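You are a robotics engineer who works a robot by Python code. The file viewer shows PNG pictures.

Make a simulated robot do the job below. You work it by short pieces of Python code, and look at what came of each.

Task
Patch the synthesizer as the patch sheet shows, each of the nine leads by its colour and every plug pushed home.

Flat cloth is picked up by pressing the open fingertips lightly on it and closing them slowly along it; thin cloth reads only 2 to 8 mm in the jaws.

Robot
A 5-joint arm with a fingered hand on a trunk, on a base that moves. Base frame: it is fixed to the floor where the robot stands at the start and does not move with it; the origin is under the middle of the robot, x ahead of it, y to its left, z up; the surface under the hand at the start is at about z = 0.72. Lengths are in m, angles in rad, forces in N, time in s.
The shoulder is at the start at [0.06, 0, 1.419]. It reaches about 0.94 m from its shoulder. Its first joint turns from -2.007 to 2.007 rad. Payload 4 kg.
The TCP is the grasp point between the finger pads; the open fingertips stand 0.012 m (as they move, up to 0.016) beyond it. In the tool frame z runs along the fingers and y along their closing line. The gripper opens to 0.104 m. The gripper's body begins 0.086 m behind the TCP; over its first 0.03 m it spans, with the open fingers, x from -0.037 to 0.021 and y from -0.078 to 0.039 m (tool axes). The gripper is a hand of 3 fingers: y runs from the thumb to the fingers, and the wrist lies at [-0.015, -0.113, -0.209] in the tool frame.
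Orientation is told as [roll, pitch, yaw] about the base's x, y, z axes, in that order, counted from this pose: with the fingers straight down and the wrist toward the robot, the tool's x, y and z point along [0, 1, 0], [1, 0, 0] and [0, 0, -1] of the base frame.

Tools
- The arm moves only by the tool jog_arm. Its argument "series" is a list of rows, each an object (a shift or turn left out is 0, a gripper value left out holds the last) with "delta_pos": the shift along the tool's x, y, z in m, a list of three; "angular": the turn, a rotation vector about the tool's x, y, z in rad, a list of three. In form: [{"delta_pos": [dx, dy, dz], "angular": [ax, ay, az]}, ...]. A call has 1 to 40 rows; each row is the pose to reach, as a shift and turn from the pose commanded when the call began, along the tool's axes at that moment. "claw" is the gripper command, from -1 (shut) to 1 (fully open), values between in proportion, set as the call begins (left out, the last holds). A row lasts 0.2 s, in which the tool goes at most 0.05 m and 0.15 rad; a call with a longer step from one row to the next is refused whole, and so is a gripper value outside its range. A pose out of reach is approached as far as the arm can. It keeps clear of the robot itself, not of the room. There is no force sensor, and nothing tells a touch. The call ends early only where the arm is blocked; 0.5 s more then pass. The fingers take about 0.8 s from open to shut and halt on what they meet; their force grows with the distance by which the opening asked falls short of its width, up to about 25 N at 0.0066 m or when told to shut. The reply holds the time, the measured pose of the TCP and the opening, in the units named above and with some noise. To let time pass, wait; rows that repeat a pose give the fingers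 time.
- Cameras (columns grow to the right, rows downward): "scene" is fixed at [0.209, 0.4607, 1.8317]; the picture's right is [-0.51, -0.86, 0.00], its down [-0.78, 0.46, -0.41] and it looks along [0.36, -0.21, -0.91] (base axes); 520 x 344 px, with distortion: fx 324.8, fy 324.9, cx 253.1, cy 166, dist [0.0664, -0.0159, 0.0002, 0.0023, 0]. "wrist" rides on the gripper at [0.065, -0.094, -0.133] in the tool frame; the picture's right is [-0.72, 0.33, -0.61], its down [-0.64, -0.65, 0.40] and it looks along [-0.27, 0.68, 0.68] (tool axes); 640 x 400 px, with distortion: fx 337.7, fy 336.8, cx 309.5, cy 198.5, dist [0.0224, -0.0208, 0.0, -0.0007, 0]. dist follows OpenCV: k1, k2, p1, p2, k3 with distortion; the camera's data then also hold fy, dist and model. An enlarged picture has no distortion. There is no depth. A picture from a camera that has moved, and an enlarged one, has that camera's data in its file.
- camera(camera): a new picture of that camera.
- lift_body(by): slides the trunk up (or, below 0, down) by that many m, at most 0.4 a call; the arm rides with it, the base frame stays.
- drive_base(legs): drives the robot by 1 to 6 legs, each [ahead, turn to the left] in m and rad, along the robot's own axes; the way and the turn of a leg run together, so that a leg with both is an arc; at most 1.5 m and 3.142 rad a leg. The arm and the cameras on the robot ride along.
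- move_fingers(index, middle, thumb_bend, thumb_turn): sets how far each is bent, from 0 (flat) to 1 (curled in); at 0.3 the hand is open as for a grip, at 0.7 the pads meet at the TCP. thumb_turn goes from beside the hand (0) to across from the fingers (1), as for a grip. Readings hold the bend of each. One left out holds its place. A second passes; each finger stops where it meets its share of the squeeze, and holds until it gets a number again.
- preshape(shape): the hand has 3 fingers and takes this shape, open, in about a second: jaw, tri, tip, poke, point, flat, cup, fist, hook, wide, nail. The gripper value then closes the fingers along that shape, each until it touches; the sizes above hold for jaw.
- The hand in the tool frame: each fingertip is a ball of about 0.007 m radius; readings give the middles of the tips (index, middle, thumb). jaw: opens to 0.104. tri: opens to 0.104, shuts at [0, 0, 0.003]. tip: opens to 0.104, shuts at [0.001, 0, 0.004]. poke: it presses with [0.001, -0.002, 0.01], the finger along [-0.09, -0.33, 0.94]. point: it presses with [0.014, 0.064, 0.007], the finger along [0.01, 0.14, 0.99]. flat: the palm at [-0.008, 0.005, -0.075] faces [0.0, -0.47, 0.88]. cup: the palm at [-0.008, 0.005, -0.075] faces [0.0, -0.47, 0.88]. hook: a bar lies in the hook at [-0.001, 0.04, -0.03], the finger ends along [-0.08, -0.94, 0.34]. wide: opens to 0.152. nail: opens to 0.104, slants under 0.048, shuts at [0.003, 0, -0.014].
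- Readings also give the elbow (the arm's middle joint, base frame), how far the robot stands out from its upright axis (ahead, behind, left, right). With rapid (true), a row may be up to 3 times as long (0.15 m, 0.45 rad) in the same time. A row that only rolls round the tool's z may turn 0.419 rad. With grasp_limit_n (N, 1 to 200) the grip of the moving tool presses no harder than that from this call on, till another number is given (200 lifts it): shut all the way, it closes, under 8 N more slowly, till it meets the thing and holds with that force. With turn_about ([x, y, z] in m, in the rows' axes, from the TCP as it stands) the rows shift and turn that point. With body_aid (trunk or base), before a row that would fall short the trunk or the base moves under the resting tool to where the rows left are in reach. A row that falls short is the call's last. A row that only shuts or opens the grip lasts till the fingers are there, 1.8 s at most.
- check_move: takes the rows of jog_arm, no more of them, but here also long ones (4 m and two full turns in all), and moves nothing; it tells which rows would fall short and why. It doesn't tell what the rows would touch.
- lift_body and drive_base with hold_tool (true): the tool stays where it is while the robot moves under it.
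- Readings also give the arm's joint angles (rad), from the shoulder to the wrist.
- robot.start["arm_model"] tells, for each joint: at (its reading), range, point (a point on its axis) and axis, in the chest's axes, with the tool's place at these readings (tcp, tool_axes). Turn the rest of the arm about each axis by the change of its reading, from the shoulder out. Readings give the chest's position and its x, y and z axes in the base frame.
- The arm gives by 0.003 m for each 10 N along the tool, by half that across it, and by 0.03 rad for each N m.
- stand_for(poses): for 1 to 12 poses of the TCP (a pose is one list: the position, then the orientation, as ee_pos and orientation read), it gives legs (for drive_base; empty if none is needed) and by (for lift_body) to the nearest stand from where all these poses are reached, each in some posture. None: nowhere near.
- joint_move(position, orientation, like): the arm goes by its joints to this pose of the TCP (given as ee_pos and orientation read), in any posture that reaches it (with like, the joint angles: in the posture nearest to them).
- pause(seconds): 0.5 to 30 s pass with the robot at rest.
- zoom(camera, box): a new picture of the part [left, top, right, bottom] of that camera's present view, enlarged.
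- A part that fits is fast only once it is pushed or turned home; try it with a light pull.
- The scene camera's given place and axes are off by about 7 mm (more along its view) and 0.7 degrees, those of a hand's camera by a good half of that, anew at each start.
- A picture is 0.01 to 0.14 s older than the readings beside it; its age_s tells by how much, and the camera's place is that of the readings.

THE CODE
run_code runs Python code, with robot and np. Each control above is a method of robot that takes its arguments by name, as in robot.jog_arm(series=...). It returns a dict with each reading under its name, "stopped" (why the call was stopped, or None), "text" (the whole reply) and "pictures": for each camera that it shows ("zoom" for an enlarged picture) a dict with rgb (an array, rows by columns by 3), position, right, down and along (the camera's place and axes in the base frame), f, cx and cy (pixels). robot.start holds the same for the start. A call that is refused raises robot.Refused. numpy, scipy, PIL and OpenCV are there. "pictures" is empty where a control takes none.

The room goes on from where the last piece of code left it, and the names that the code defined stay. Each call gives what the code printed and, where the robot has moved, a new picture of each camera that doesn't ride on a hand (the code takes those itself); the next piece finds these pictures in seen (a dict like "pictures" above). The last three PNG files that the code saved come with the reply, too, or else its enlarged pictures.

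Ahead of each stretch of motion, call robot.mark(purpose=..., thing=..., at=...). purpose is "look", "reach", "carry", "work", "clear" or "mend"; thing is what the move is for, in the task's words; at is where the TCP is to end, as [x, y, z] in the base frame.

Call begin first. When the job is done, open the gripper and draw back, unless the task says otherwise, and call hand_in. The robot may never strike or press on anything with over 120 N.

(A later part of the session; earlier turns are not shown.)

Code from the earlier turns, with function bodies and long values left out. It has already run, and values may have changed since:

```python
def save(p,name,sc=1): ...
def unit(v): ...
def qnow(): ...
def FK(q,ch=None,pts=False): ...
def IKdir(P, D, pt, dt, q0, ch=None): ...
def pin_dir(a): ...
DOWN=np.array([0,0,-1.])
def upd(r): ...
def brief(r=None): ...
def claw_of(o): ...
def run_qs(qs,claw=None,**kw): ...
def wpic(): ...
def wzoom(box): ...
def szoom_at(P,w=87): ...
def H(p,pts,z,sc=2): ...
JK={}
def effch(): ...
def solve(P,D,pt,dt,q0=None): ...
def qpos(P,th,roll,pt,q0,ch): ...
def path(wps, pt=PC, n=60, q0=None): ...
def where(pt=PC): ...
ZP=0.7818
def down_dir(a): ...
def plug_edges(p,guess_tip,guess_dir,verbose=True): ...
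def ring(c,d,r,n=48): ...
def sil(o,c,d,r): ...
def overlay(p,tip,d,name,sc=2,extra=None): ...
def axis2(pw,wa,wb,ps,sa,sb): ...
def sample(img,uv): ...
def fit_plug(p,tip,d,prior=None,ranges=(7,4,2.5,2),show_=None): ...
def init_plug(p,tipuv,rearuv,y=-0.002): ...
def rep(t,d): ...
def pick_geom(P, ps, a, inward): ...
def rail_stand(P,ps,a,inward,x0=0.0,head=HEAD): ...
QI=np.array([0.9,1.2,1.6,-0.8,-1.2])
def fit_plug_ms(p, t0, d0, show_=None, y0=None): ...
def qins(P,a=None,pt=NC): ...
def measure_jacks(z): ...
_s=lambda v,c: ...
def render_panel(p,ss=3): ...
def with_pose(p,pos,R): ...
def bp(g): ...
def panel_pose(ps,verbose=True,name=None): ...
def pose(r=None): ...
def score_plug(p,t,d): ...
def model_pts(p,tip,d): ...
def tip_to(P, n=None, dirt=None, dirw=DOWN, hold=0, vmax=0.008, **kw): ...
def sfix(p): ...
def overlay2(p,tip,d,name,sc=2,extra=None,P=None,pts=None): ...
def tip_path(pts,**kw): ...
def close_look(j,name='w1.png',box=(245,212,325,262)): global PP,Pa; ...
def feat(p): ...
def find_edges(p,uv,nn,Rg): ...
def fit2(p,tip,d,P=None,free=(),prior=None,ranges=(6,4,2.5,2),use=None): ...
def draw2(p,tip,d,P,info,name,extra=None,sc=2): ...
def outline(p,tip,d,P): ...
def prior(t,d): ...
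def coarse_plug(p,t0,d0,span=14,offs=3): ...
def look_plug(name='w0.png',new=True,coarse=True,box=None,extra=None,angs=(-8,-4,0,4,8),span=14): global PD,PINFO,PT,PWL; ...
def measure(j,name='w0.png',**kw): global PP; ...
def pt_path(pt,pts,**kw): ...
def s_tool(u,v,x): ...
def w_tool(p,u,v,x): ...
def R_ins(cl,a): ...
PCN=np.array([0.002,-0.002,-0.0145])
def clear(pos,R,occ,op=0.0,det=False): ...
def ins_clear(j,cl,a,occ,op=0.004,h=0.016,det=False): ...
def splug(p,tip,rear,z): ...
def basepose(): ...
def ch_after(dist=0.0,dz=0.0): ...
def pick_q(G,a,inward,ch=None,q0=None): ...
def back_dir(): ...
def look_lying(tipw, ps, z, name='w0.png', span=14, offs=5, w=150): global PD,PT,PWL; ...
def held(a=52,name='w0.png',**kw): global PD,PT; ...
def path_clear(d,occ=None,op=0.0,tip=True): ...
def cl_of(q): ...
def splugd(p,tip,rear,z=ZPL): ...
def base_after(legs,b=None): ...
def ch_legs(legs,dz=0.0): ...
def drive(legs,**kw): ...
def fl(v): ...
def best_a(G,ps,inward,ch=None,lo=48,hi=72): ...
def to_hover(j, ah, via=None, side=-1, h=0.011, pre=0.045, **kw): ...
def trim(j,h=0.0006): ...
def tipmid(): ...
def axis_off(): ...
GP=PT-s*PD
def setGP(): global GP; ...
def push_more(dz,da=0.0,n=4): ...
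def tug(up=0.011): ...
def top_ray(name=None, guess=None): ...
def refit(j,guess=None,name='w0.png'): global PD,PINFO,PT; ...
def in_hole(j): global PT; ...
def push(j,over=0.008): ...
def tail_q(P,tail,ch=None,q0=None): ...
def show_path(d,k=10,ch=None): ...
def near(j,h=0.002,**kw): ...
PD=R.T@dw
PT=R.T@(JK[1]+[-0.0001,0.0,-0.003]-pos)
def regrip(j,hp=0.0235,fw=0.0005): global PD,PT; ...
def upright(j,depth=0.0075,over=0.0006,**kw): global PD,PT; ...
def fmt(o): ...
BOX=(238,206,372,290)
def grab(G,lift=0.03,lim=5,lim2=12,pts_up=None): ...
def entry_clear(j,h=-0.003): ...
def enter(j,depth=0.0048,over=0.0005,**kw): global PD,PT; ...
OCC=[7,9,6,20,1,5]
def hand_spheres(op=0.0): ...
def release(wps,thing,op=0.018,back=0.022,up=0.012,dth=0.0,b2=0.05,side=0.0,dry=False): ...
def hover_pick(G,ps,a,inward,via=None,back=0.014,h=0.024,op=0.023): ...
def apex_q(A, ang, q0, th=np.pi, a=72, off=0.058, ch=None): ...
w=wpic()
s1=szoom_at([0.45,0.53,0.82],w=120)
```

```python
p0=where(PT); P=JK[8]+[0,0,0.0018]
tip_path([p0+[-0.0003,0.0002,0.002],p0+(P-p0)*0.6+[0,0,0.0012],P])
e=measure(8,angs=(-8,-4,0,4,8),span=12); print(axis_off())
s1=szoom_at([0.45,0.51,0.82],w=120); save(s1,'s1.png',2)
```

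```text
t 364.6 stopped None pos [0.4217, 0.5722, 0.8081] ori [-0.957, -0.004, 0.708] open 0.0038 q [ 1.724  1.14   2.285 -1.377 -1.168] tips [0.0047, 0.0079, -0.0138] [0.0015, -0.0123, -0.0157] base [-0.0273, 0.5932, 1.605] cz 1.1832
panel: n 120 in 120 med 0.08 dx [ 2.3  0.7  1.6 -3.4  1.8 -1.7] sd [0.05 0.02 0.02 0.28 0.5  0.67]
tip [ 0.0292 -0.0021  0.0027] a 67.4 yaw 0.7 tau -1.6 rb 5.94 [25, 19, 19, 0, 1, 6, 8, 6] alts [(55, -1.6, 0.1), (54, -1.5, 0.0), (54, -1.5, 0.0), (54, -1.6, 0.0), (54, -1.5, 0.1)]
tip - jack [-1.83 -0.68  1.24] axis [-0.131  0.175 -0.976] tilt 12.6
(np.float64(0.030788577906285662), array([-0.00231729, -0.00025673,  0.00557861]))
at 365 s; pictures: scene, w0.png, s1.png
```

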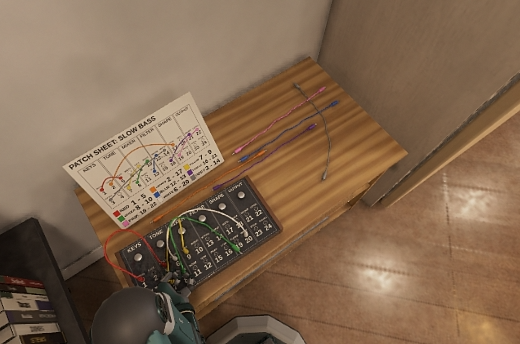

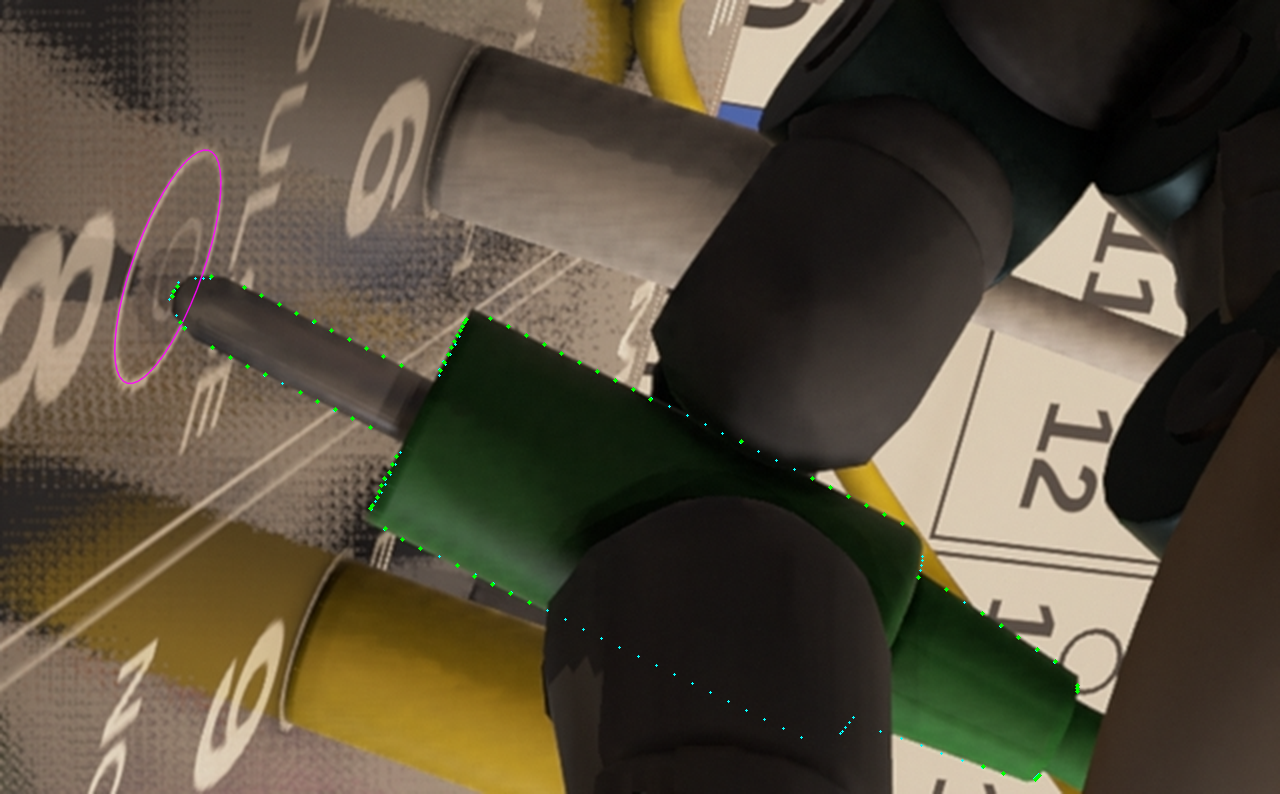

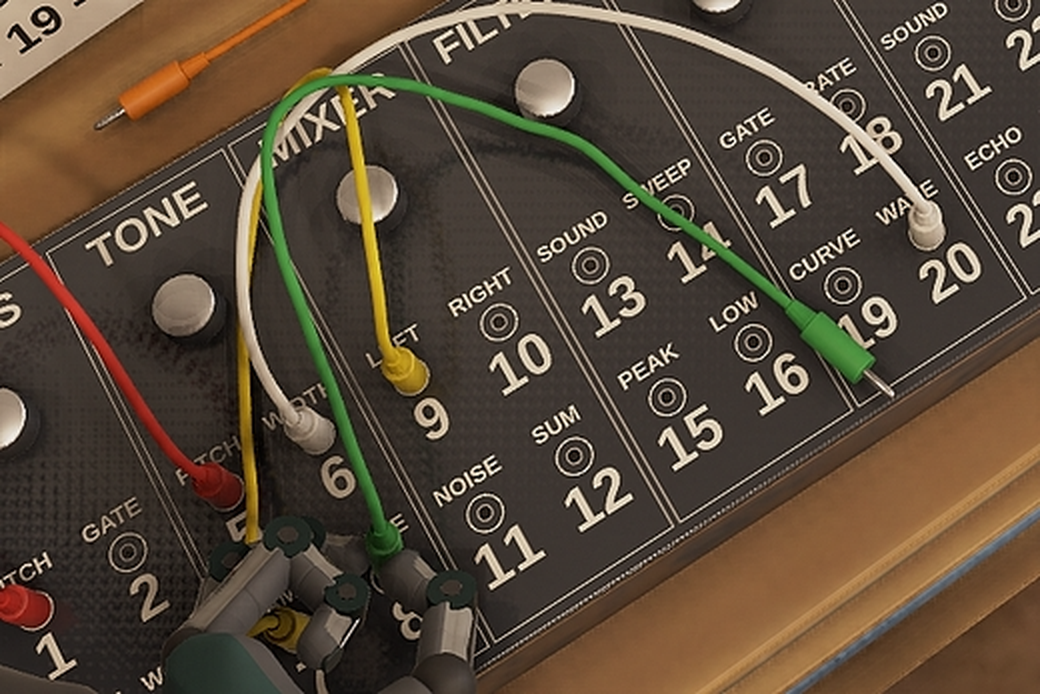

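```python
tip_path([JK[8]+[-0.0003,-0.0001,0.0009]])
e=measure(8,angs=(-4,0,4),span=5); print(axis_off())
```

```text
t 365.1 stopped None pos [0.4245, 0.5731, 0.8069] ori [-0.957, -0.004, 0.708] open 0.0038 q [ 1.724  1.14   2.279 -1.372 -1.168] tips [0.0047, 0.0079, -0.0138] [0.0015, -0.0123, -0.0157] base [-0.0273, 0.5932, 1.605] cz 1.1832
panel: n 126 in 126 med 0.09 dx [ 2.3 -0.7  1.6 -1.9  2.1 -4. ] sd [0.05 0.02 0.02 0.28 0.48 0.65]
tip [ 0.0291 -0.0019  0.003 ] a 67.0 yaw 0.9 tau -1.9 rb 5.97 [26, 18, 18, 0, 1, 5, 8, 6] alts [(55, -1.8, -0.1), (55, -1.8, -0.1), (55, -1.8, -0.1)]
tip - jack [ 0.2  -0.5   0.93] axis [-0.124  0.173 -0.977] tilt 12.3
(np.float64(0.030809021571426124), array([-0.00241171, -0.00018026,  0.00569819]))
at 365 s; pictures: scene, w0.png
```

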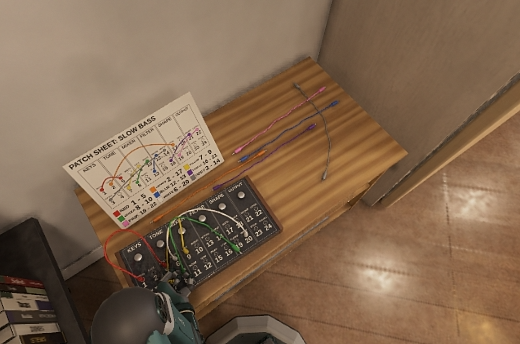

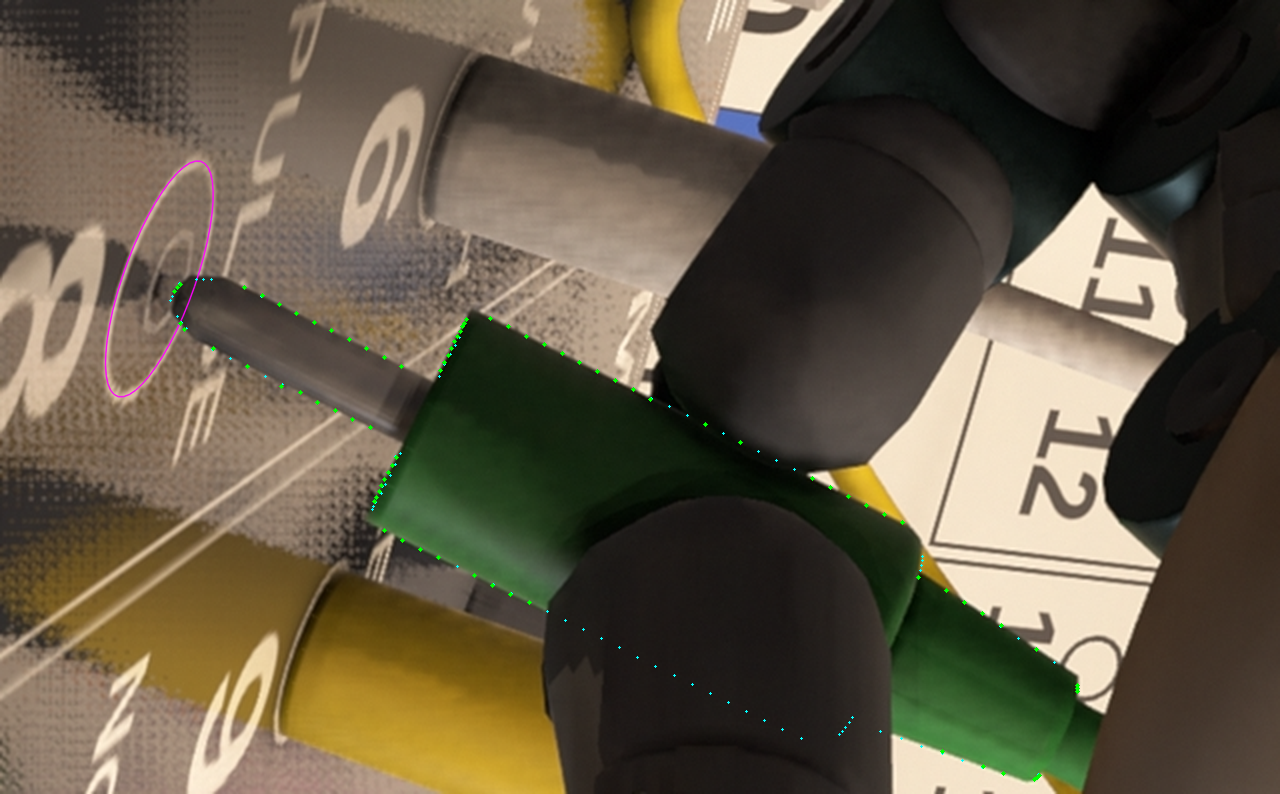

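```python
def enter(j,depth=0.0048,over=0.0005,to=0.0,**kw):
    global PT,PD
    s=setGP(); p0=where(PT); g0=where(GP); off=g0-p0; al=np.degrees(np.arctan2(np.hypot(*off[:2]),off[2])); u=np.r_[unit(off[:2]),0]; to=min(to,al)
    dep=lambda a: float(np.interp(a,[0,5,10,15,25,45],[depth,0.0037,0.0031,0.0029,0.0025,0.002]))
    ax=lambda a: u*np.sin(np.radians(a))+np.array([0,0,np.cos(np.radians(a))])
    at=lambda a,dp: JK[j]+(s-dp)*ax(a)
    pts=([at(al,-0.0003)] if p0[2]-ZP>0.001 else [])+[at(al,min(dep(al),0.003))]
    n=max(1,int(np.ceil((al-to)/5)))
    pts+=[at(a,dep(a)) for a in np.linspace(al,to,n+1)[1:-1]]+[at(to,depth)]
    if al>6 and not to: pts[-1]=pts[-1]-u*over
    pt_path(GP,pts,**kw)
    R=pose()[1]; PD=-R.T@ax(to); PT=GP+s*PD
    e=measure(j,angs=(-8,-4,0,4,8),span=20); print('pinch-jack',np.round((where(GP)-JK[j])*1e3,1),axis_off()); return e
robot.mark(purpose='work',thing='green plug into jack 8',at=fl(pose()[0]-[0,0,0.018]))
e=enter(8,depth=0.0048,to=6)
```

```text
t 366.0 stopped None pos [0.4228, 0.5762, 0.8016] ori [-0.959, 0.001, 0.718] open 0.0036 q [ 1.714  1.155  2.276 -1.382 -1.173] tips [0.0047, 0.0079, -0.0138] [0.0015, -0.0123, -0.0157] base [-0.0273, 0.5932, 1.605] cz 1.1833
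panel: n 87 in 87 med 0.07 dx [ 1.8 -0.   1.  -1.9  1.6 -3.9] sd [0.08 0.03 0.02 0.38 0.61 0.88]
tip [ 0.0274 -0.0038  0.0052] a 61.3 yaw -1.9 tau -5.1 rb 5.93 [24, 20, 20, 0, 1, 0, 12, 6] alts [(58, -5.3, 0.1), (57, -6.0, 0.3), (50, -0.8, -4.1), (43, -20.4, 3.4), (40, 2.0, 0.6)]
tip - jack [-1.2   0.29 -3.38] axis [-0.1    0.06  -0.993] tilt 6.7
pinch-jack [ 2.3 -1.5 26.6] (np.float64(0.030890129807441876), array([-0.00280909, -0.00053385,  0.00508952]))
at 366 s; pictures: scene, w0.png
```

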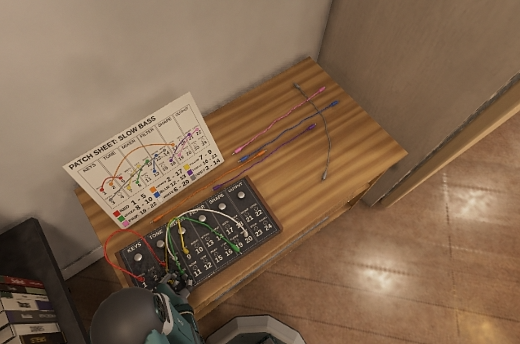

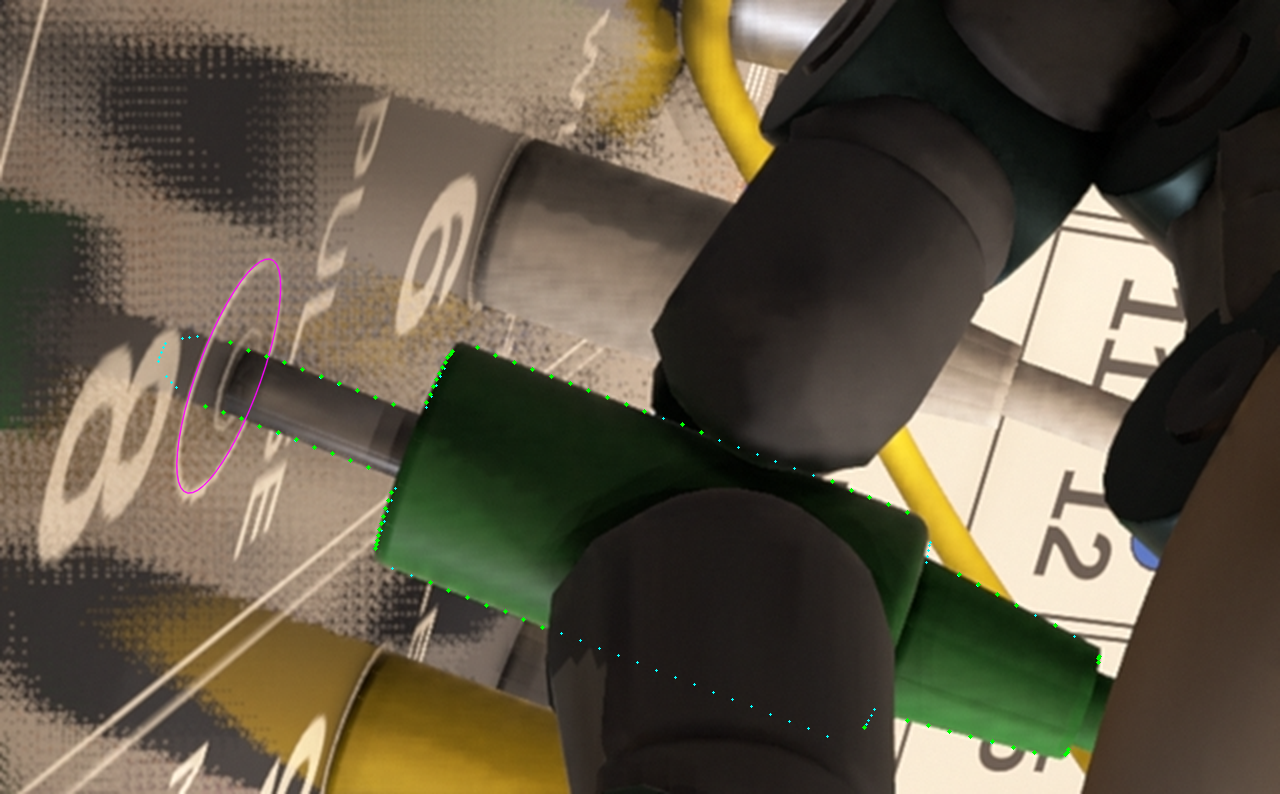

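```python
def regrip(j,hp=0.0275,fw=0.0005,ah=None):
    global PT,PD
    pos,R=pose(); tw,dw=pos+R@PT,R@PD; f=-back_dir(); q0=qnow(); ch=effch()
    tgt=tw-dw*((JK[j][2]+hp-tw[2])/-dw[2])+f*fw
    PCc=np.array([0.003,-0.002,-0.0138]); p0=where(PCc); print('shift',np.round((tgt-p0)*1e3,1))
    q1=solve(tgt,DOWN,PCc,pin_dir(ah)) if ah else qpos(tgt,q0[1:4].sum(),q0[4],PCc,q0,ch)[0]
    d=path([q1],pt=PCc,n=3)
    run_qs(d,claw=claw_of(0.017),grasp_limit_n=8)
    upd(robot.jog_arm(series=[{'delta_pos':[0,0,0]}],claw=-1,grasp_limit_n=9)); brief()
    p1,R1=FK(q1,ch); PT=R1.T@(tw-p1); PD=R1.T@dw
    e=measure(j,angs=(-4,0,4),span=12); print(axis_off())
regrip(8,ah=51)
```

```text
shift [ 3.  -4.6  0. ]
t 367.8 stopped None pos [0.4244, 0.5713, 0.8029] ori [-0.891, -0.001, 0.678] open 0.0186 q [ 1.73   1.117  2.276 -1.3   -1.115] tips [0.0031, 0.017, -0.0144] [0.0032, -0.0167, -0.0149] base [-0.0273, 0.5932, 1.605] cz 1.1832
t 369.1 stopped None pos [0.4244, 0.5715, 0.8028] ori [-0.891, -0.001, 0.678] open 0.007 q [ 1.728  1.119  2.274 -1.3   -1.115] tips [0.0027, 0.0096, -0.0141] [0.003, -0.0137, -0.0155] base [-0.0273, 0.5932, 1.605] cz 1.1833
panel: n 124 in 124 med 0.09 dx [ 1.3  1.2  0.6 -1.5  2.7 -2. ] sd [0.05 0.02 0.02 0.28 0.53 0.63]
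tip [ 0.0293 -0.0023  0.003 ] a 58.0 yaw 0.1 tau -9.4 rb 5.89 [28, 18, 20, 0, 3, 2, 14, 6] alts [(63, -9.3, 0.1), (63, -9.3, -0.0), (62, -9.3, -0.0)]
tip - jack [-1.15  0.34 -3.07] axis [-0.071  0.097 -0.993] tilt 6.9
(np.float64(0.031868189774784283), array([-0.00055865, -0.00034999,  0.00089602]))
at 369 s; pictures: scene, w0.png
```

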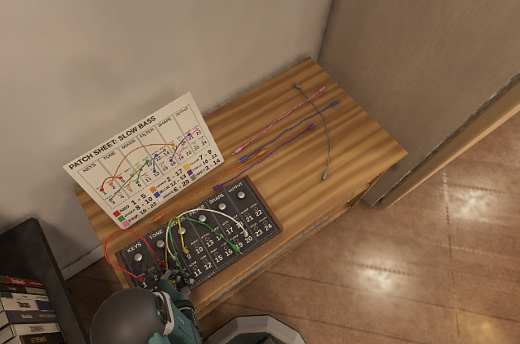

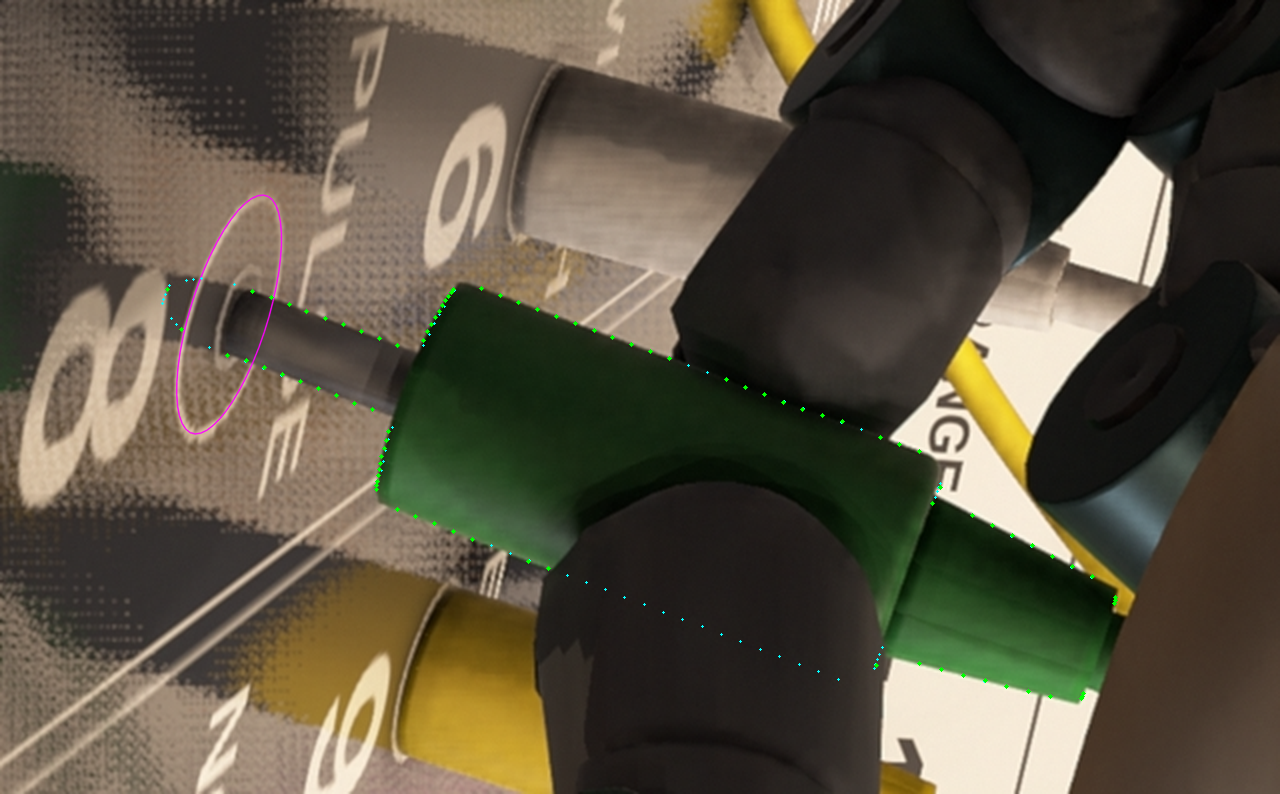

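```python
in_hole(8); e=upright(8,depth=0.0055,over=0.0003,grasp_limit_n=14)
```

```text
fit off by [-1.1  0.2] (np.float64(0.03176921021672372), array([-0.00100907,  0.00033812,  0.00161398]))
t 370.4 stopped None pos [0.4221, 0.5748, 0.8007] ori [-0.891, -0.008, 0.683] open 0.0051 q [ 1.723  1.126  2.276 -1.307 -1.11 ] tips [0.0036, 0.0095, -0.0124] [0.0014, -0.012, -0.0149] base [-0.0273, 0.5932, 1.605] cz 1.1833
panel: n 120 in 120 med 0.14 dx [ 3.6 -0.2  1.2 -2.3  1.9 -3.5] sd [0.05 0.02 0.02 0.3  0.57 0.71]
tip [ 0.0282 -0.0053  0.0061] a 54.4 yaw -5.7 tau -9.2 rb 5.92 [24, 14, 20, 0, 4, 3, 14, 6] alts [(57, -10.6, 0.1), (56, -9.2, -0.1), (56, -9.2, -0.1), (56, -9.6, 0.0), (43, -19.2, 5.3)]
tip - jack [-1.43  0.17 -6.3 ] axis [-0.108 -0.009 -0.994] tilt 6.2
pinch-jack [ 2.2  0.9 26.3] (np.float64(0.03261687849969226), array([-0.00068347, -0.00079082,  0.00081782]))
at 371 s; pictures: scene, w0.png
```

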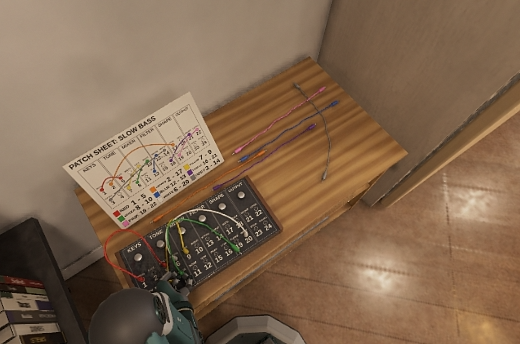

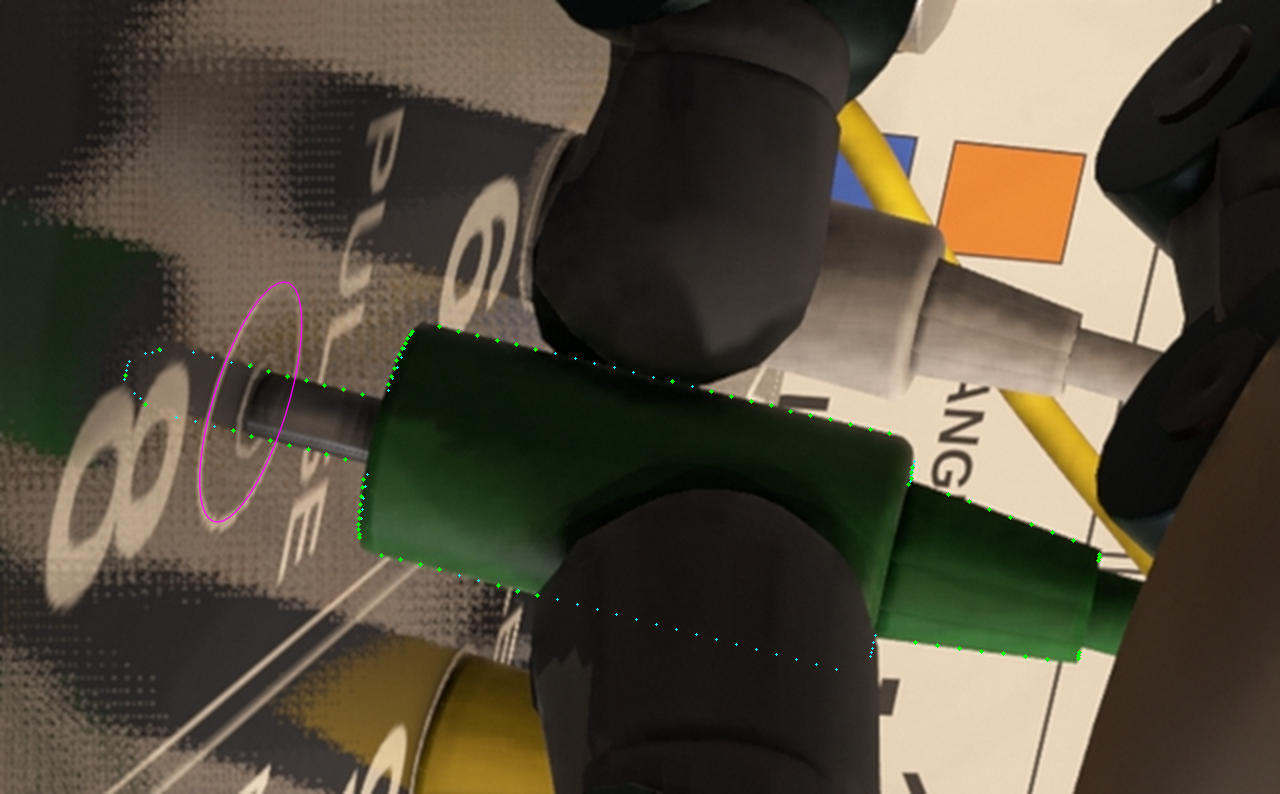

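```python
r=robot.camera(camera='wrist'); print(r['text'][:520]); save(r['pictures']['wrist'],'w1.png',2)
s1=szoom_at([0.42,0.59,0.80],w=60); save(s1,'s1.png',2)
z=wzoom(BOX); save(z,'w0.png',1.3)
```

```text
taken
at 371 s; pictures: w1.png, s1.png, w0.png
```

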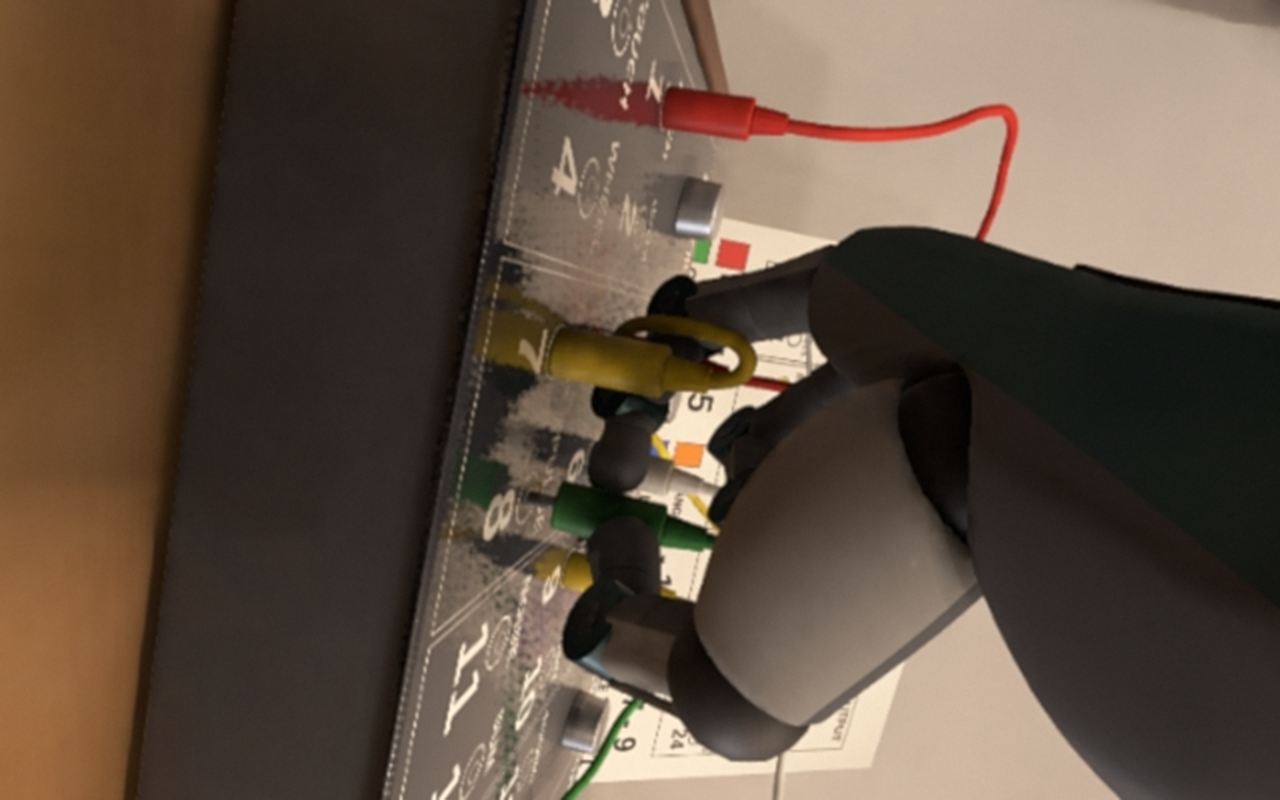

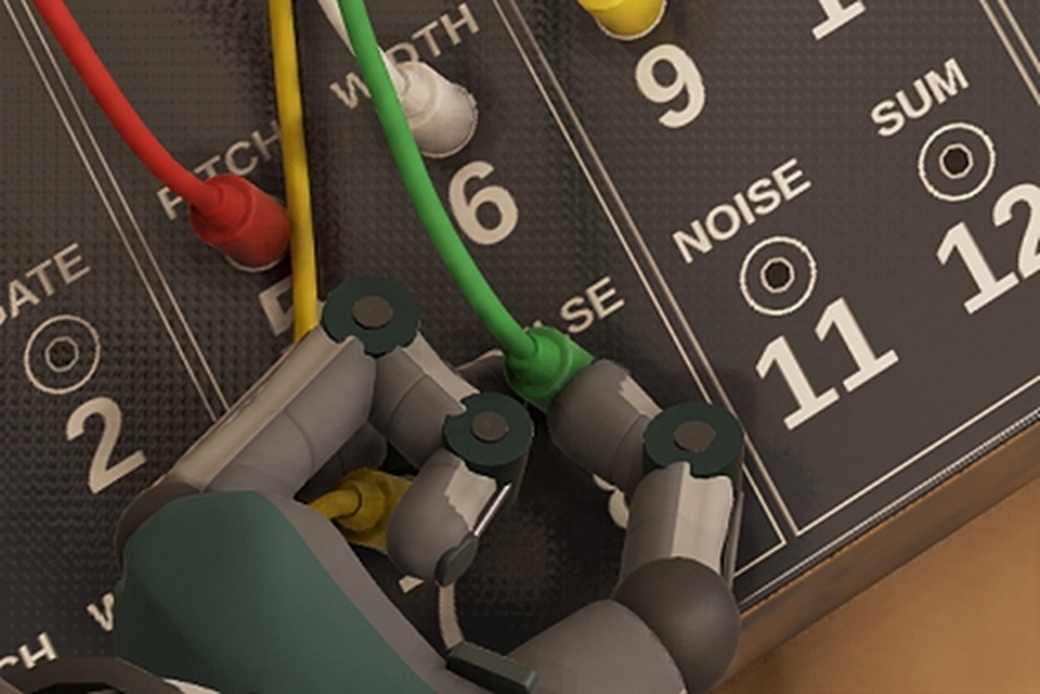

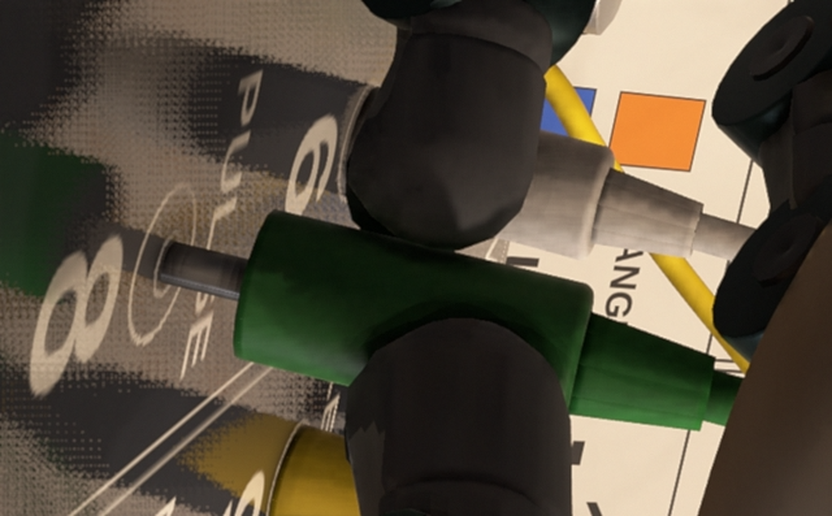

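```python
def axis_from_top(j):
    # plug standing in jack j: its axis from the hole and the barrel's top seen from above
    global PT,PD
    pos,R=pose(); o,dr=top_ray('s0.png'); o=pos+R@o; dr=R@dr; dep=JK[j][2]-where(PT)[2]
    top=o+dr*(JK[j][2]-dep+0.0393-o[2])/dr[2]; dw=unit(JK[j]-[0,0,0.002]-top)
    PD=R.T@dw; PT=R.T@(top+0.0395*dw-pos); print('axis',np.round(dw,3),'tilt %.1f'%np.degrees(np.arccos(-dw[2])),axis_off())
axis_from_top(8)
regrip(8,hp=0.0245,fw=0.0,ah=51)
```

```text
top shift mm [-0.1  -0.58] score 4.1
axis [-0.077  0.002 -0.997] tilt 4.4 (np.float64(0.03258410842683807), array([-0.00096001, -0.00103129,  0.00118789]))
shift [ 0.9 -1.7 -1.3]
t 372.4 stopped None pos [0.4228, 0.573, 0.799] ori [-0.894, 0.005, 0.684] open 0.0179 q [ 1.726  1.127  2.271 -1.3   -1.124] tips [0.0024, 0.0158, -0.0137] [0.002, -0.0167, -0.015] base [-0.0273, 0.5932, 1.605] cz 1.1832
t 373.7 stopped None pos [0.4229, 0.573, 0.799] ori [-0.894, 0.005, 0.684] open 0.0068 q [ 1.726  1.127  2.271 -1.299 -1.124] tips [0.0028, 0.0091, -0.0137] [0.0033, -0.0111, -0.0151] base [-0.0273, 0.5932, 1.605] cz 1.1832
panel: n 90 in 90 med 0.09 dx [ 2.3 -0.1  0.9 -2.3  2.7 -2.7] sd [0.06 0.02 0.02 0.38 0.66 0.88]
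tip [ 0.0279 -0.002   0.003 ] a 57.3 yaw 0.6 tau -9.7 rb 5.85 [28, 12, 20, 0, 7, 7, 14, 0] alts [(63, -9.8, -0.0), (62, -9.7, -0.0), (62, -9.7, -0.0)]
tip - jack [-1.94  0.68 -5.95] axis [-0.064  0.086 -0.994] tilt 6.2
(np.float64(0.03034131598878348), array([-0.00065283, -0.00133576,  0.00104395]))
at 374 s; pictures: scene, s0.png, w0.png
```

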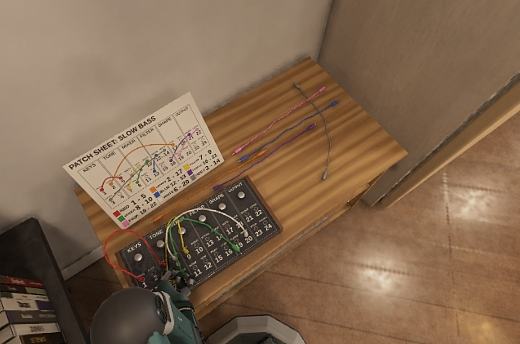

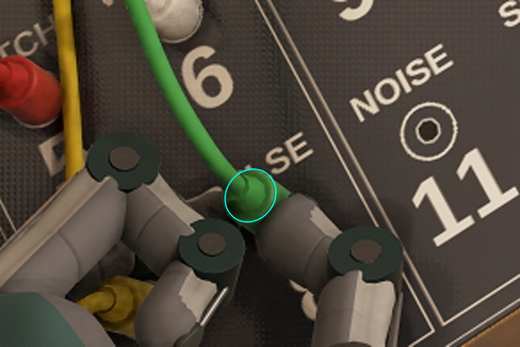

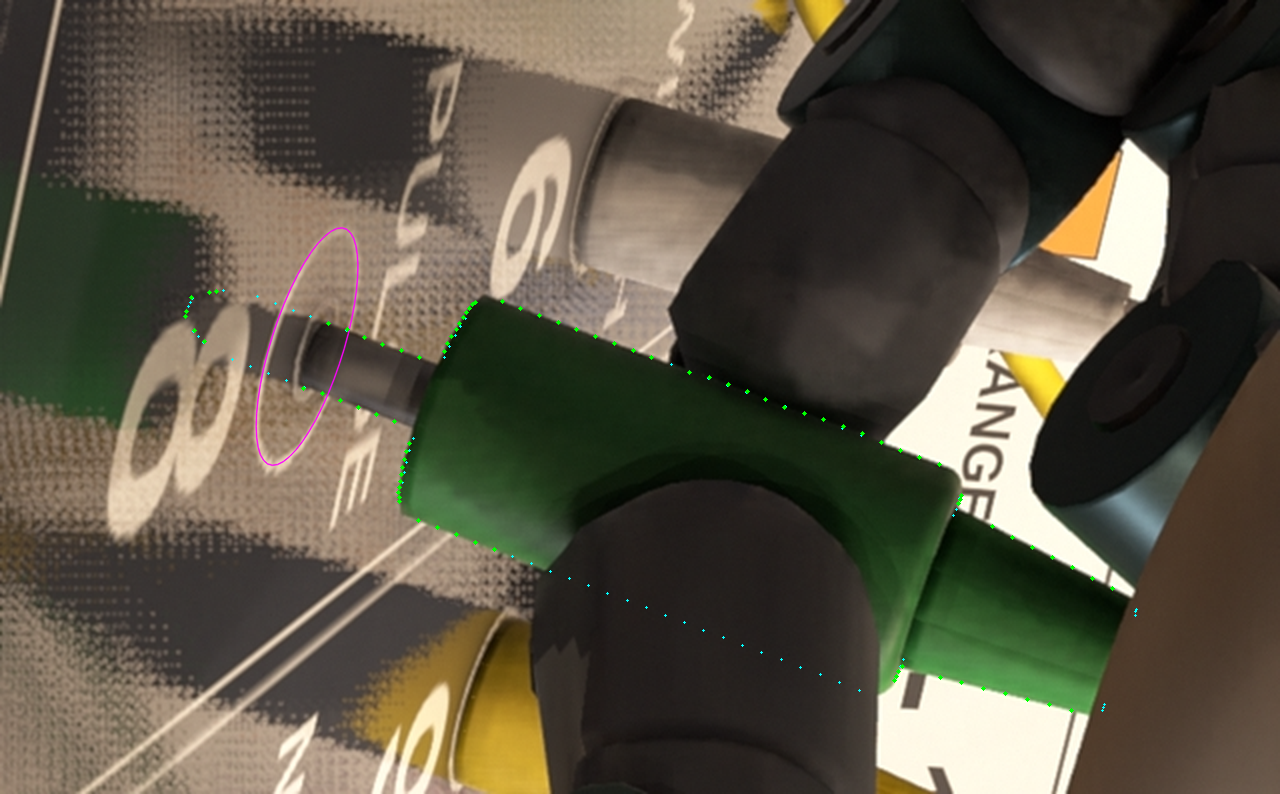

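```python
push(8,over=0.007)
```

```text
fit off by [-1.7  0.3] (np.float64(0.030203701451402727), array([-0.00137495, -0.00023639,  0.00214641]))
t 375.4 stopped None pos [0.4214, 0.5778, 0.7885] ori [-0.891, 0.003, 0.692] open 0.0045 q [ 1.719  1.164  2.25  -1.316 -1.121] tips [0.0031, 0.0095, -0.0125] [0.0007, -0.0122, -0.0145] base [-0.0273, 0.5932, 1.603] cz 1.1824
pinch height 13.6 give 4.4
at 375 s; pictures: scene, w0.png
```

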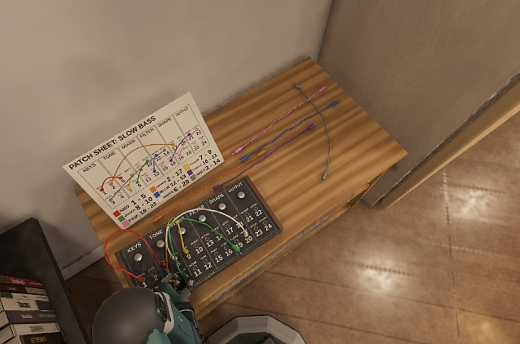

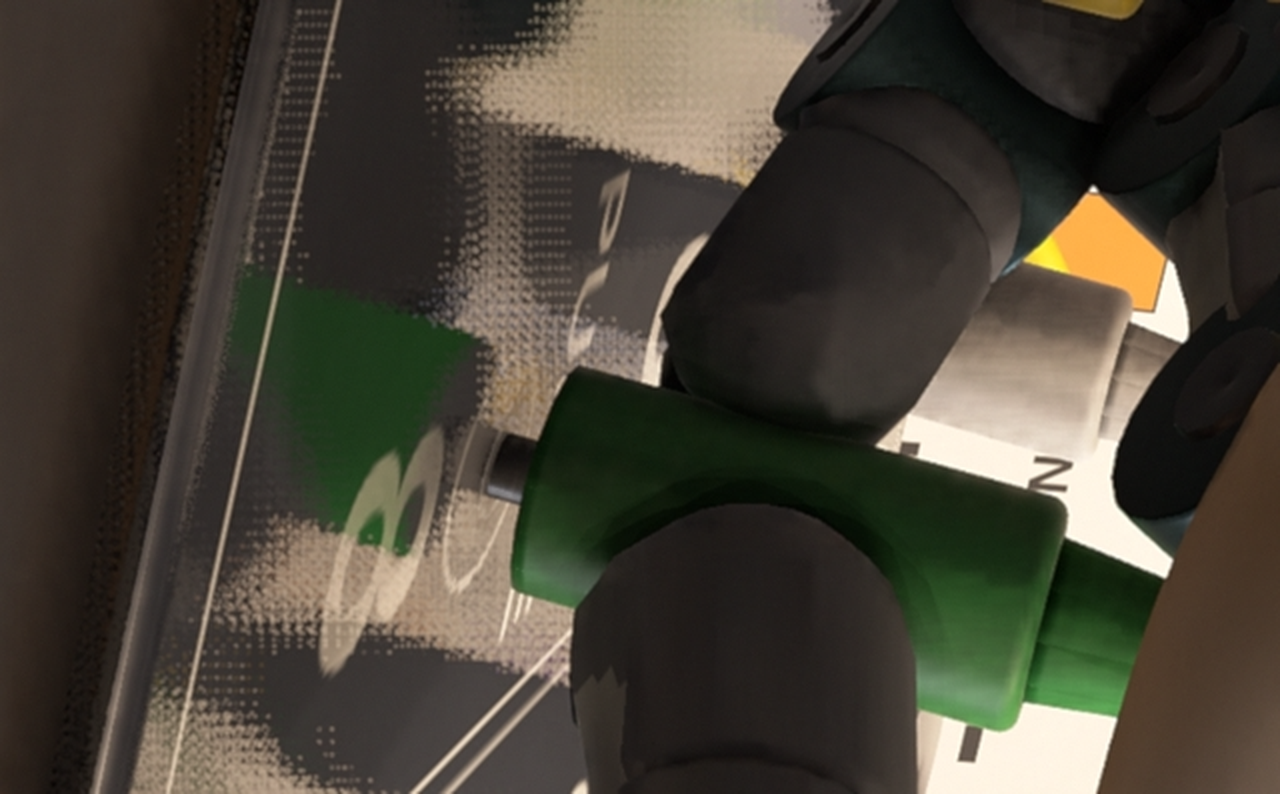

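```python
PD=pin_dir(52); PT=np.array([0.003,-0.002,-0.0138])+0.025*PD+0.004*down_dir(52)
e=measure(8,span=10); print(axis_off()); pos,R=pose(); print(fmt(clear(pos,R,OCC,0,True)), np.round((where(tipmid())-JK[8])*1e3,1))
axis_from_top(8)
w=wpic(); save(w,'w1.png',2)
```

```text
panel: n 26 in 26 med 0.07 dx [ 1.2 -0.6  2.1 -2.   1.9 -2.1] sd [0.3  0.12 0.08 1.05 1.54 2.5 ]
tip [ 0.0209 -0.003   0.003 ] a 53.6 yaw -2.8 tau -8.7 rb 5.91 [25, 7, 20, 0, 10, 5, 7, 0] alts [(54, -9.1, 0.0), (53, -9.5, 0.3), (53, -9.4, 0.3), (53, -9.7, 0.5), (52, -9.7, 0.5)]
tip - jack [ -1.47   0.4  -10.85] axis [-0.067  0.001 -0.998] tilt 3.8
(np.float64(0.02508978990908743), array([-0.00120026, -0.00038992,  0.00159518]))
{7: 3.5, 'panel': 6.1} [-0.8  2.2 14.2]
top shift mm [ 0.06 -0.53] score 3.5
axis [-0.041  0.006 -0.999] tilt 2.4 (np.float64(0.025217766051583886), array([-0.00160209, -0.00032661,  0.00209926]))
at 375 s; pictures: w0.png, s0.png, w1.png
```

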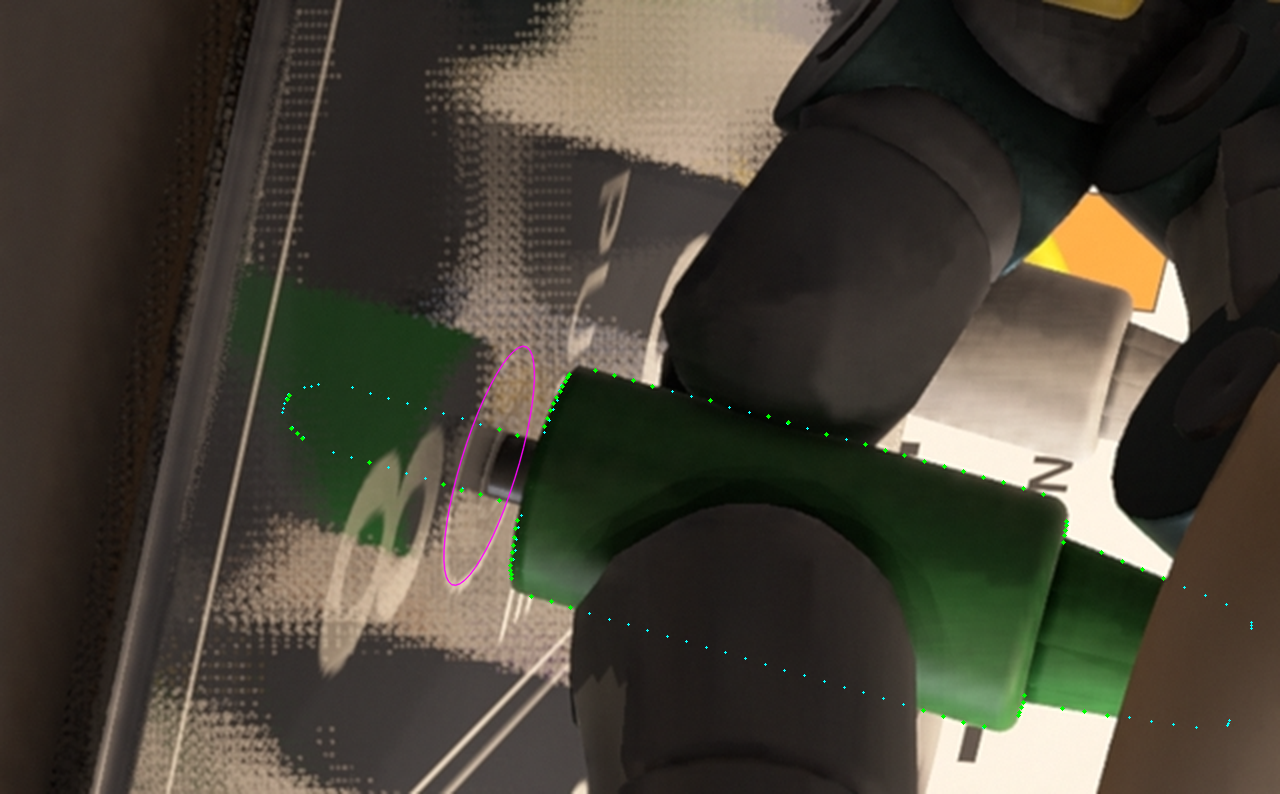

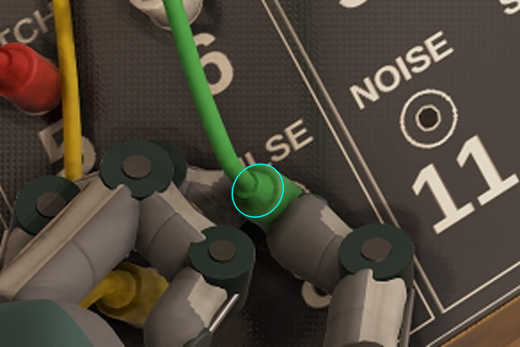

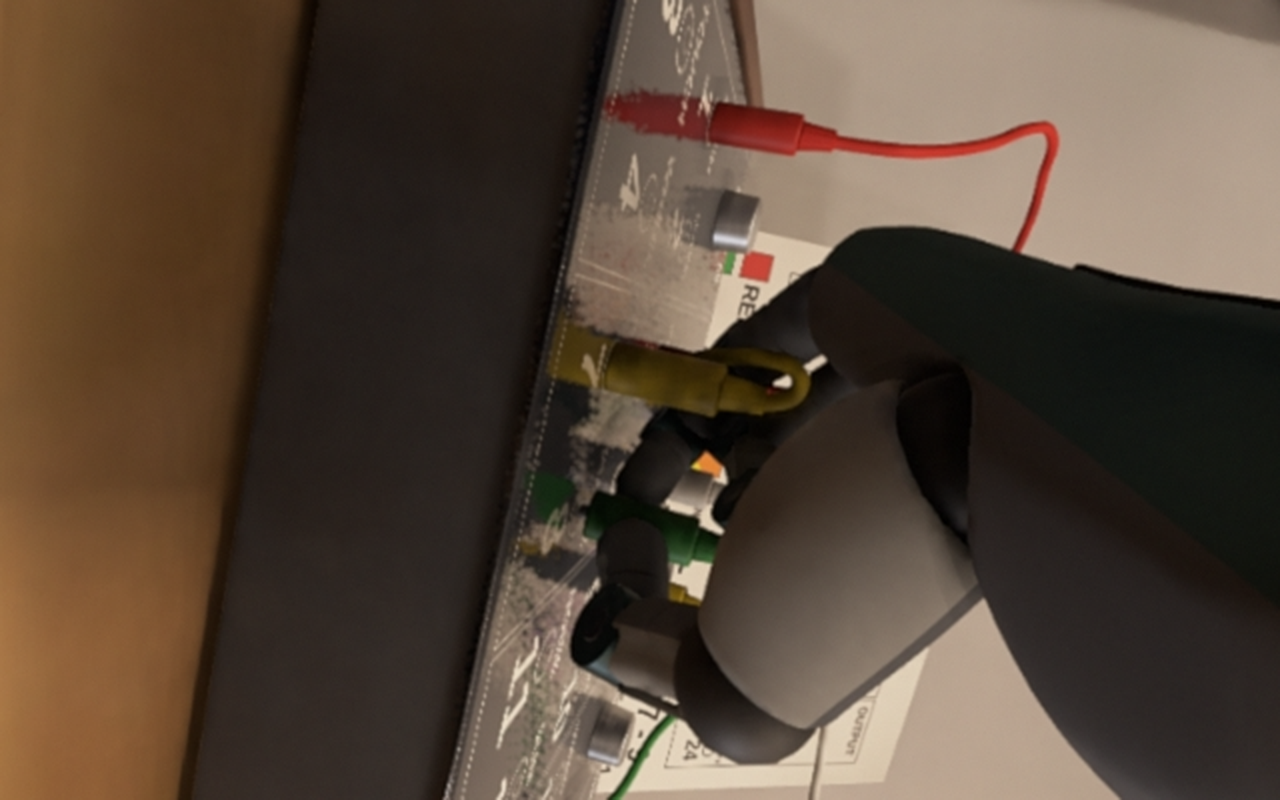

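```python
def regrip(j,hp=0.0275,fw=0.0005,ah=None,give=0.0,lim=9,look=True):
    global PT,PD
    pos,R=pose(); tw,dw=pos+R@PT,R@PD; f=-back_dir(); q0=qnow(); ch=effch()
    tgt=tw-dw*((JK[j][2]+hp-tw[2])/-dw[2])+f*fw
    PCc=np.array([0.003,-0.002,-0.0138]); p0=where(PCc); print('shift',np.round((tgt-p0)*1e3,1))
    go=lambda P: solve(P,DOWN,PCc,pin_dir(ah)) if ah else qpos(P,q0[1:4].sum(),q0[4],PCc,q0,ch)[0]
    q1=go(tgt); d=path([go(tgt+[0,0,give])],pt=PCc,n=3)
    if give: d[0]=qpos(p0+[0,0,give],q0[1:4].sum(),q0[4],PCc,q0,ch)[0]; d[1]=(d[0]+d[2])/2
    run_qs(d,claw=claw_of(0.017),grasp_limit_n=8)
    upd(robot.jog_arm(series=[{'delta_pos':[0,0,0]}],claw=-1,grasp_limit_n=lim)); brief()
    p1,R1=FK(q1,ch); PT=R1.T@(tw-p1); PD=R1.T@dw
    e=measure(j,angs=(-4,0,4),span=12); print(axis_off())
regrip(8,hp=0.0205,fw=0.0008,give=0.005,lim=16)
```

```text
shift [ 3.3 -3.2  6.9]
t 376.5 stopped None pos [0.4244, 0.5725, 0.7958] ori [-0.896, 0.008, 0.688] open 0.0186 q [ 1.726  1.136  2.26  -1.297 -1.129] tips [0.0018, 0.0174, -0.0132] [0.0029, -0.0167, -0.0146] base [-0.0273, 0.5932, 1.605] cz 1.1819
t 378.0 stopped None pos [0.4246, 0.5724, 0.7958] ori [-0.897, 0.007, 0.687] open 0.006 q [ 1.726  1.136  2.26  -1.297 -1.127] tips [0.0038, 0.0082, -0.0141] [0.0026, -0.0124, -0.0165] base [-0.0273, 0.5932, 1.603] cz 1.182
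panel: n 81 in 80 med 0.10 dx [ 2.4  0.1  1.7 -1.9  2.4 -2.3] sd [0.07 0.03 0.02 0.43 0.75 0.98]
tip [ 0.0306 -0.003   0.0036] a 55.1 yaw -1.0 tau -11.7 rb 5.89 [28, 3, 20, 0, 8, 0, 14, 6] alts [(55, -11.9, 0.1), (55, -11.9, 0.0), (55, -11.8, 0.1)]
tip - jack [ -1.68   0.58 -10.94] axis [-0.062  0.035 -0.997] tilt 4.1
(np.float64(0.03330515872068558), array([ 9.62913225e-05, -3.46932657e-04, -1.48968792e-04]))
at 378 s; pictures: scene, w0.png
```

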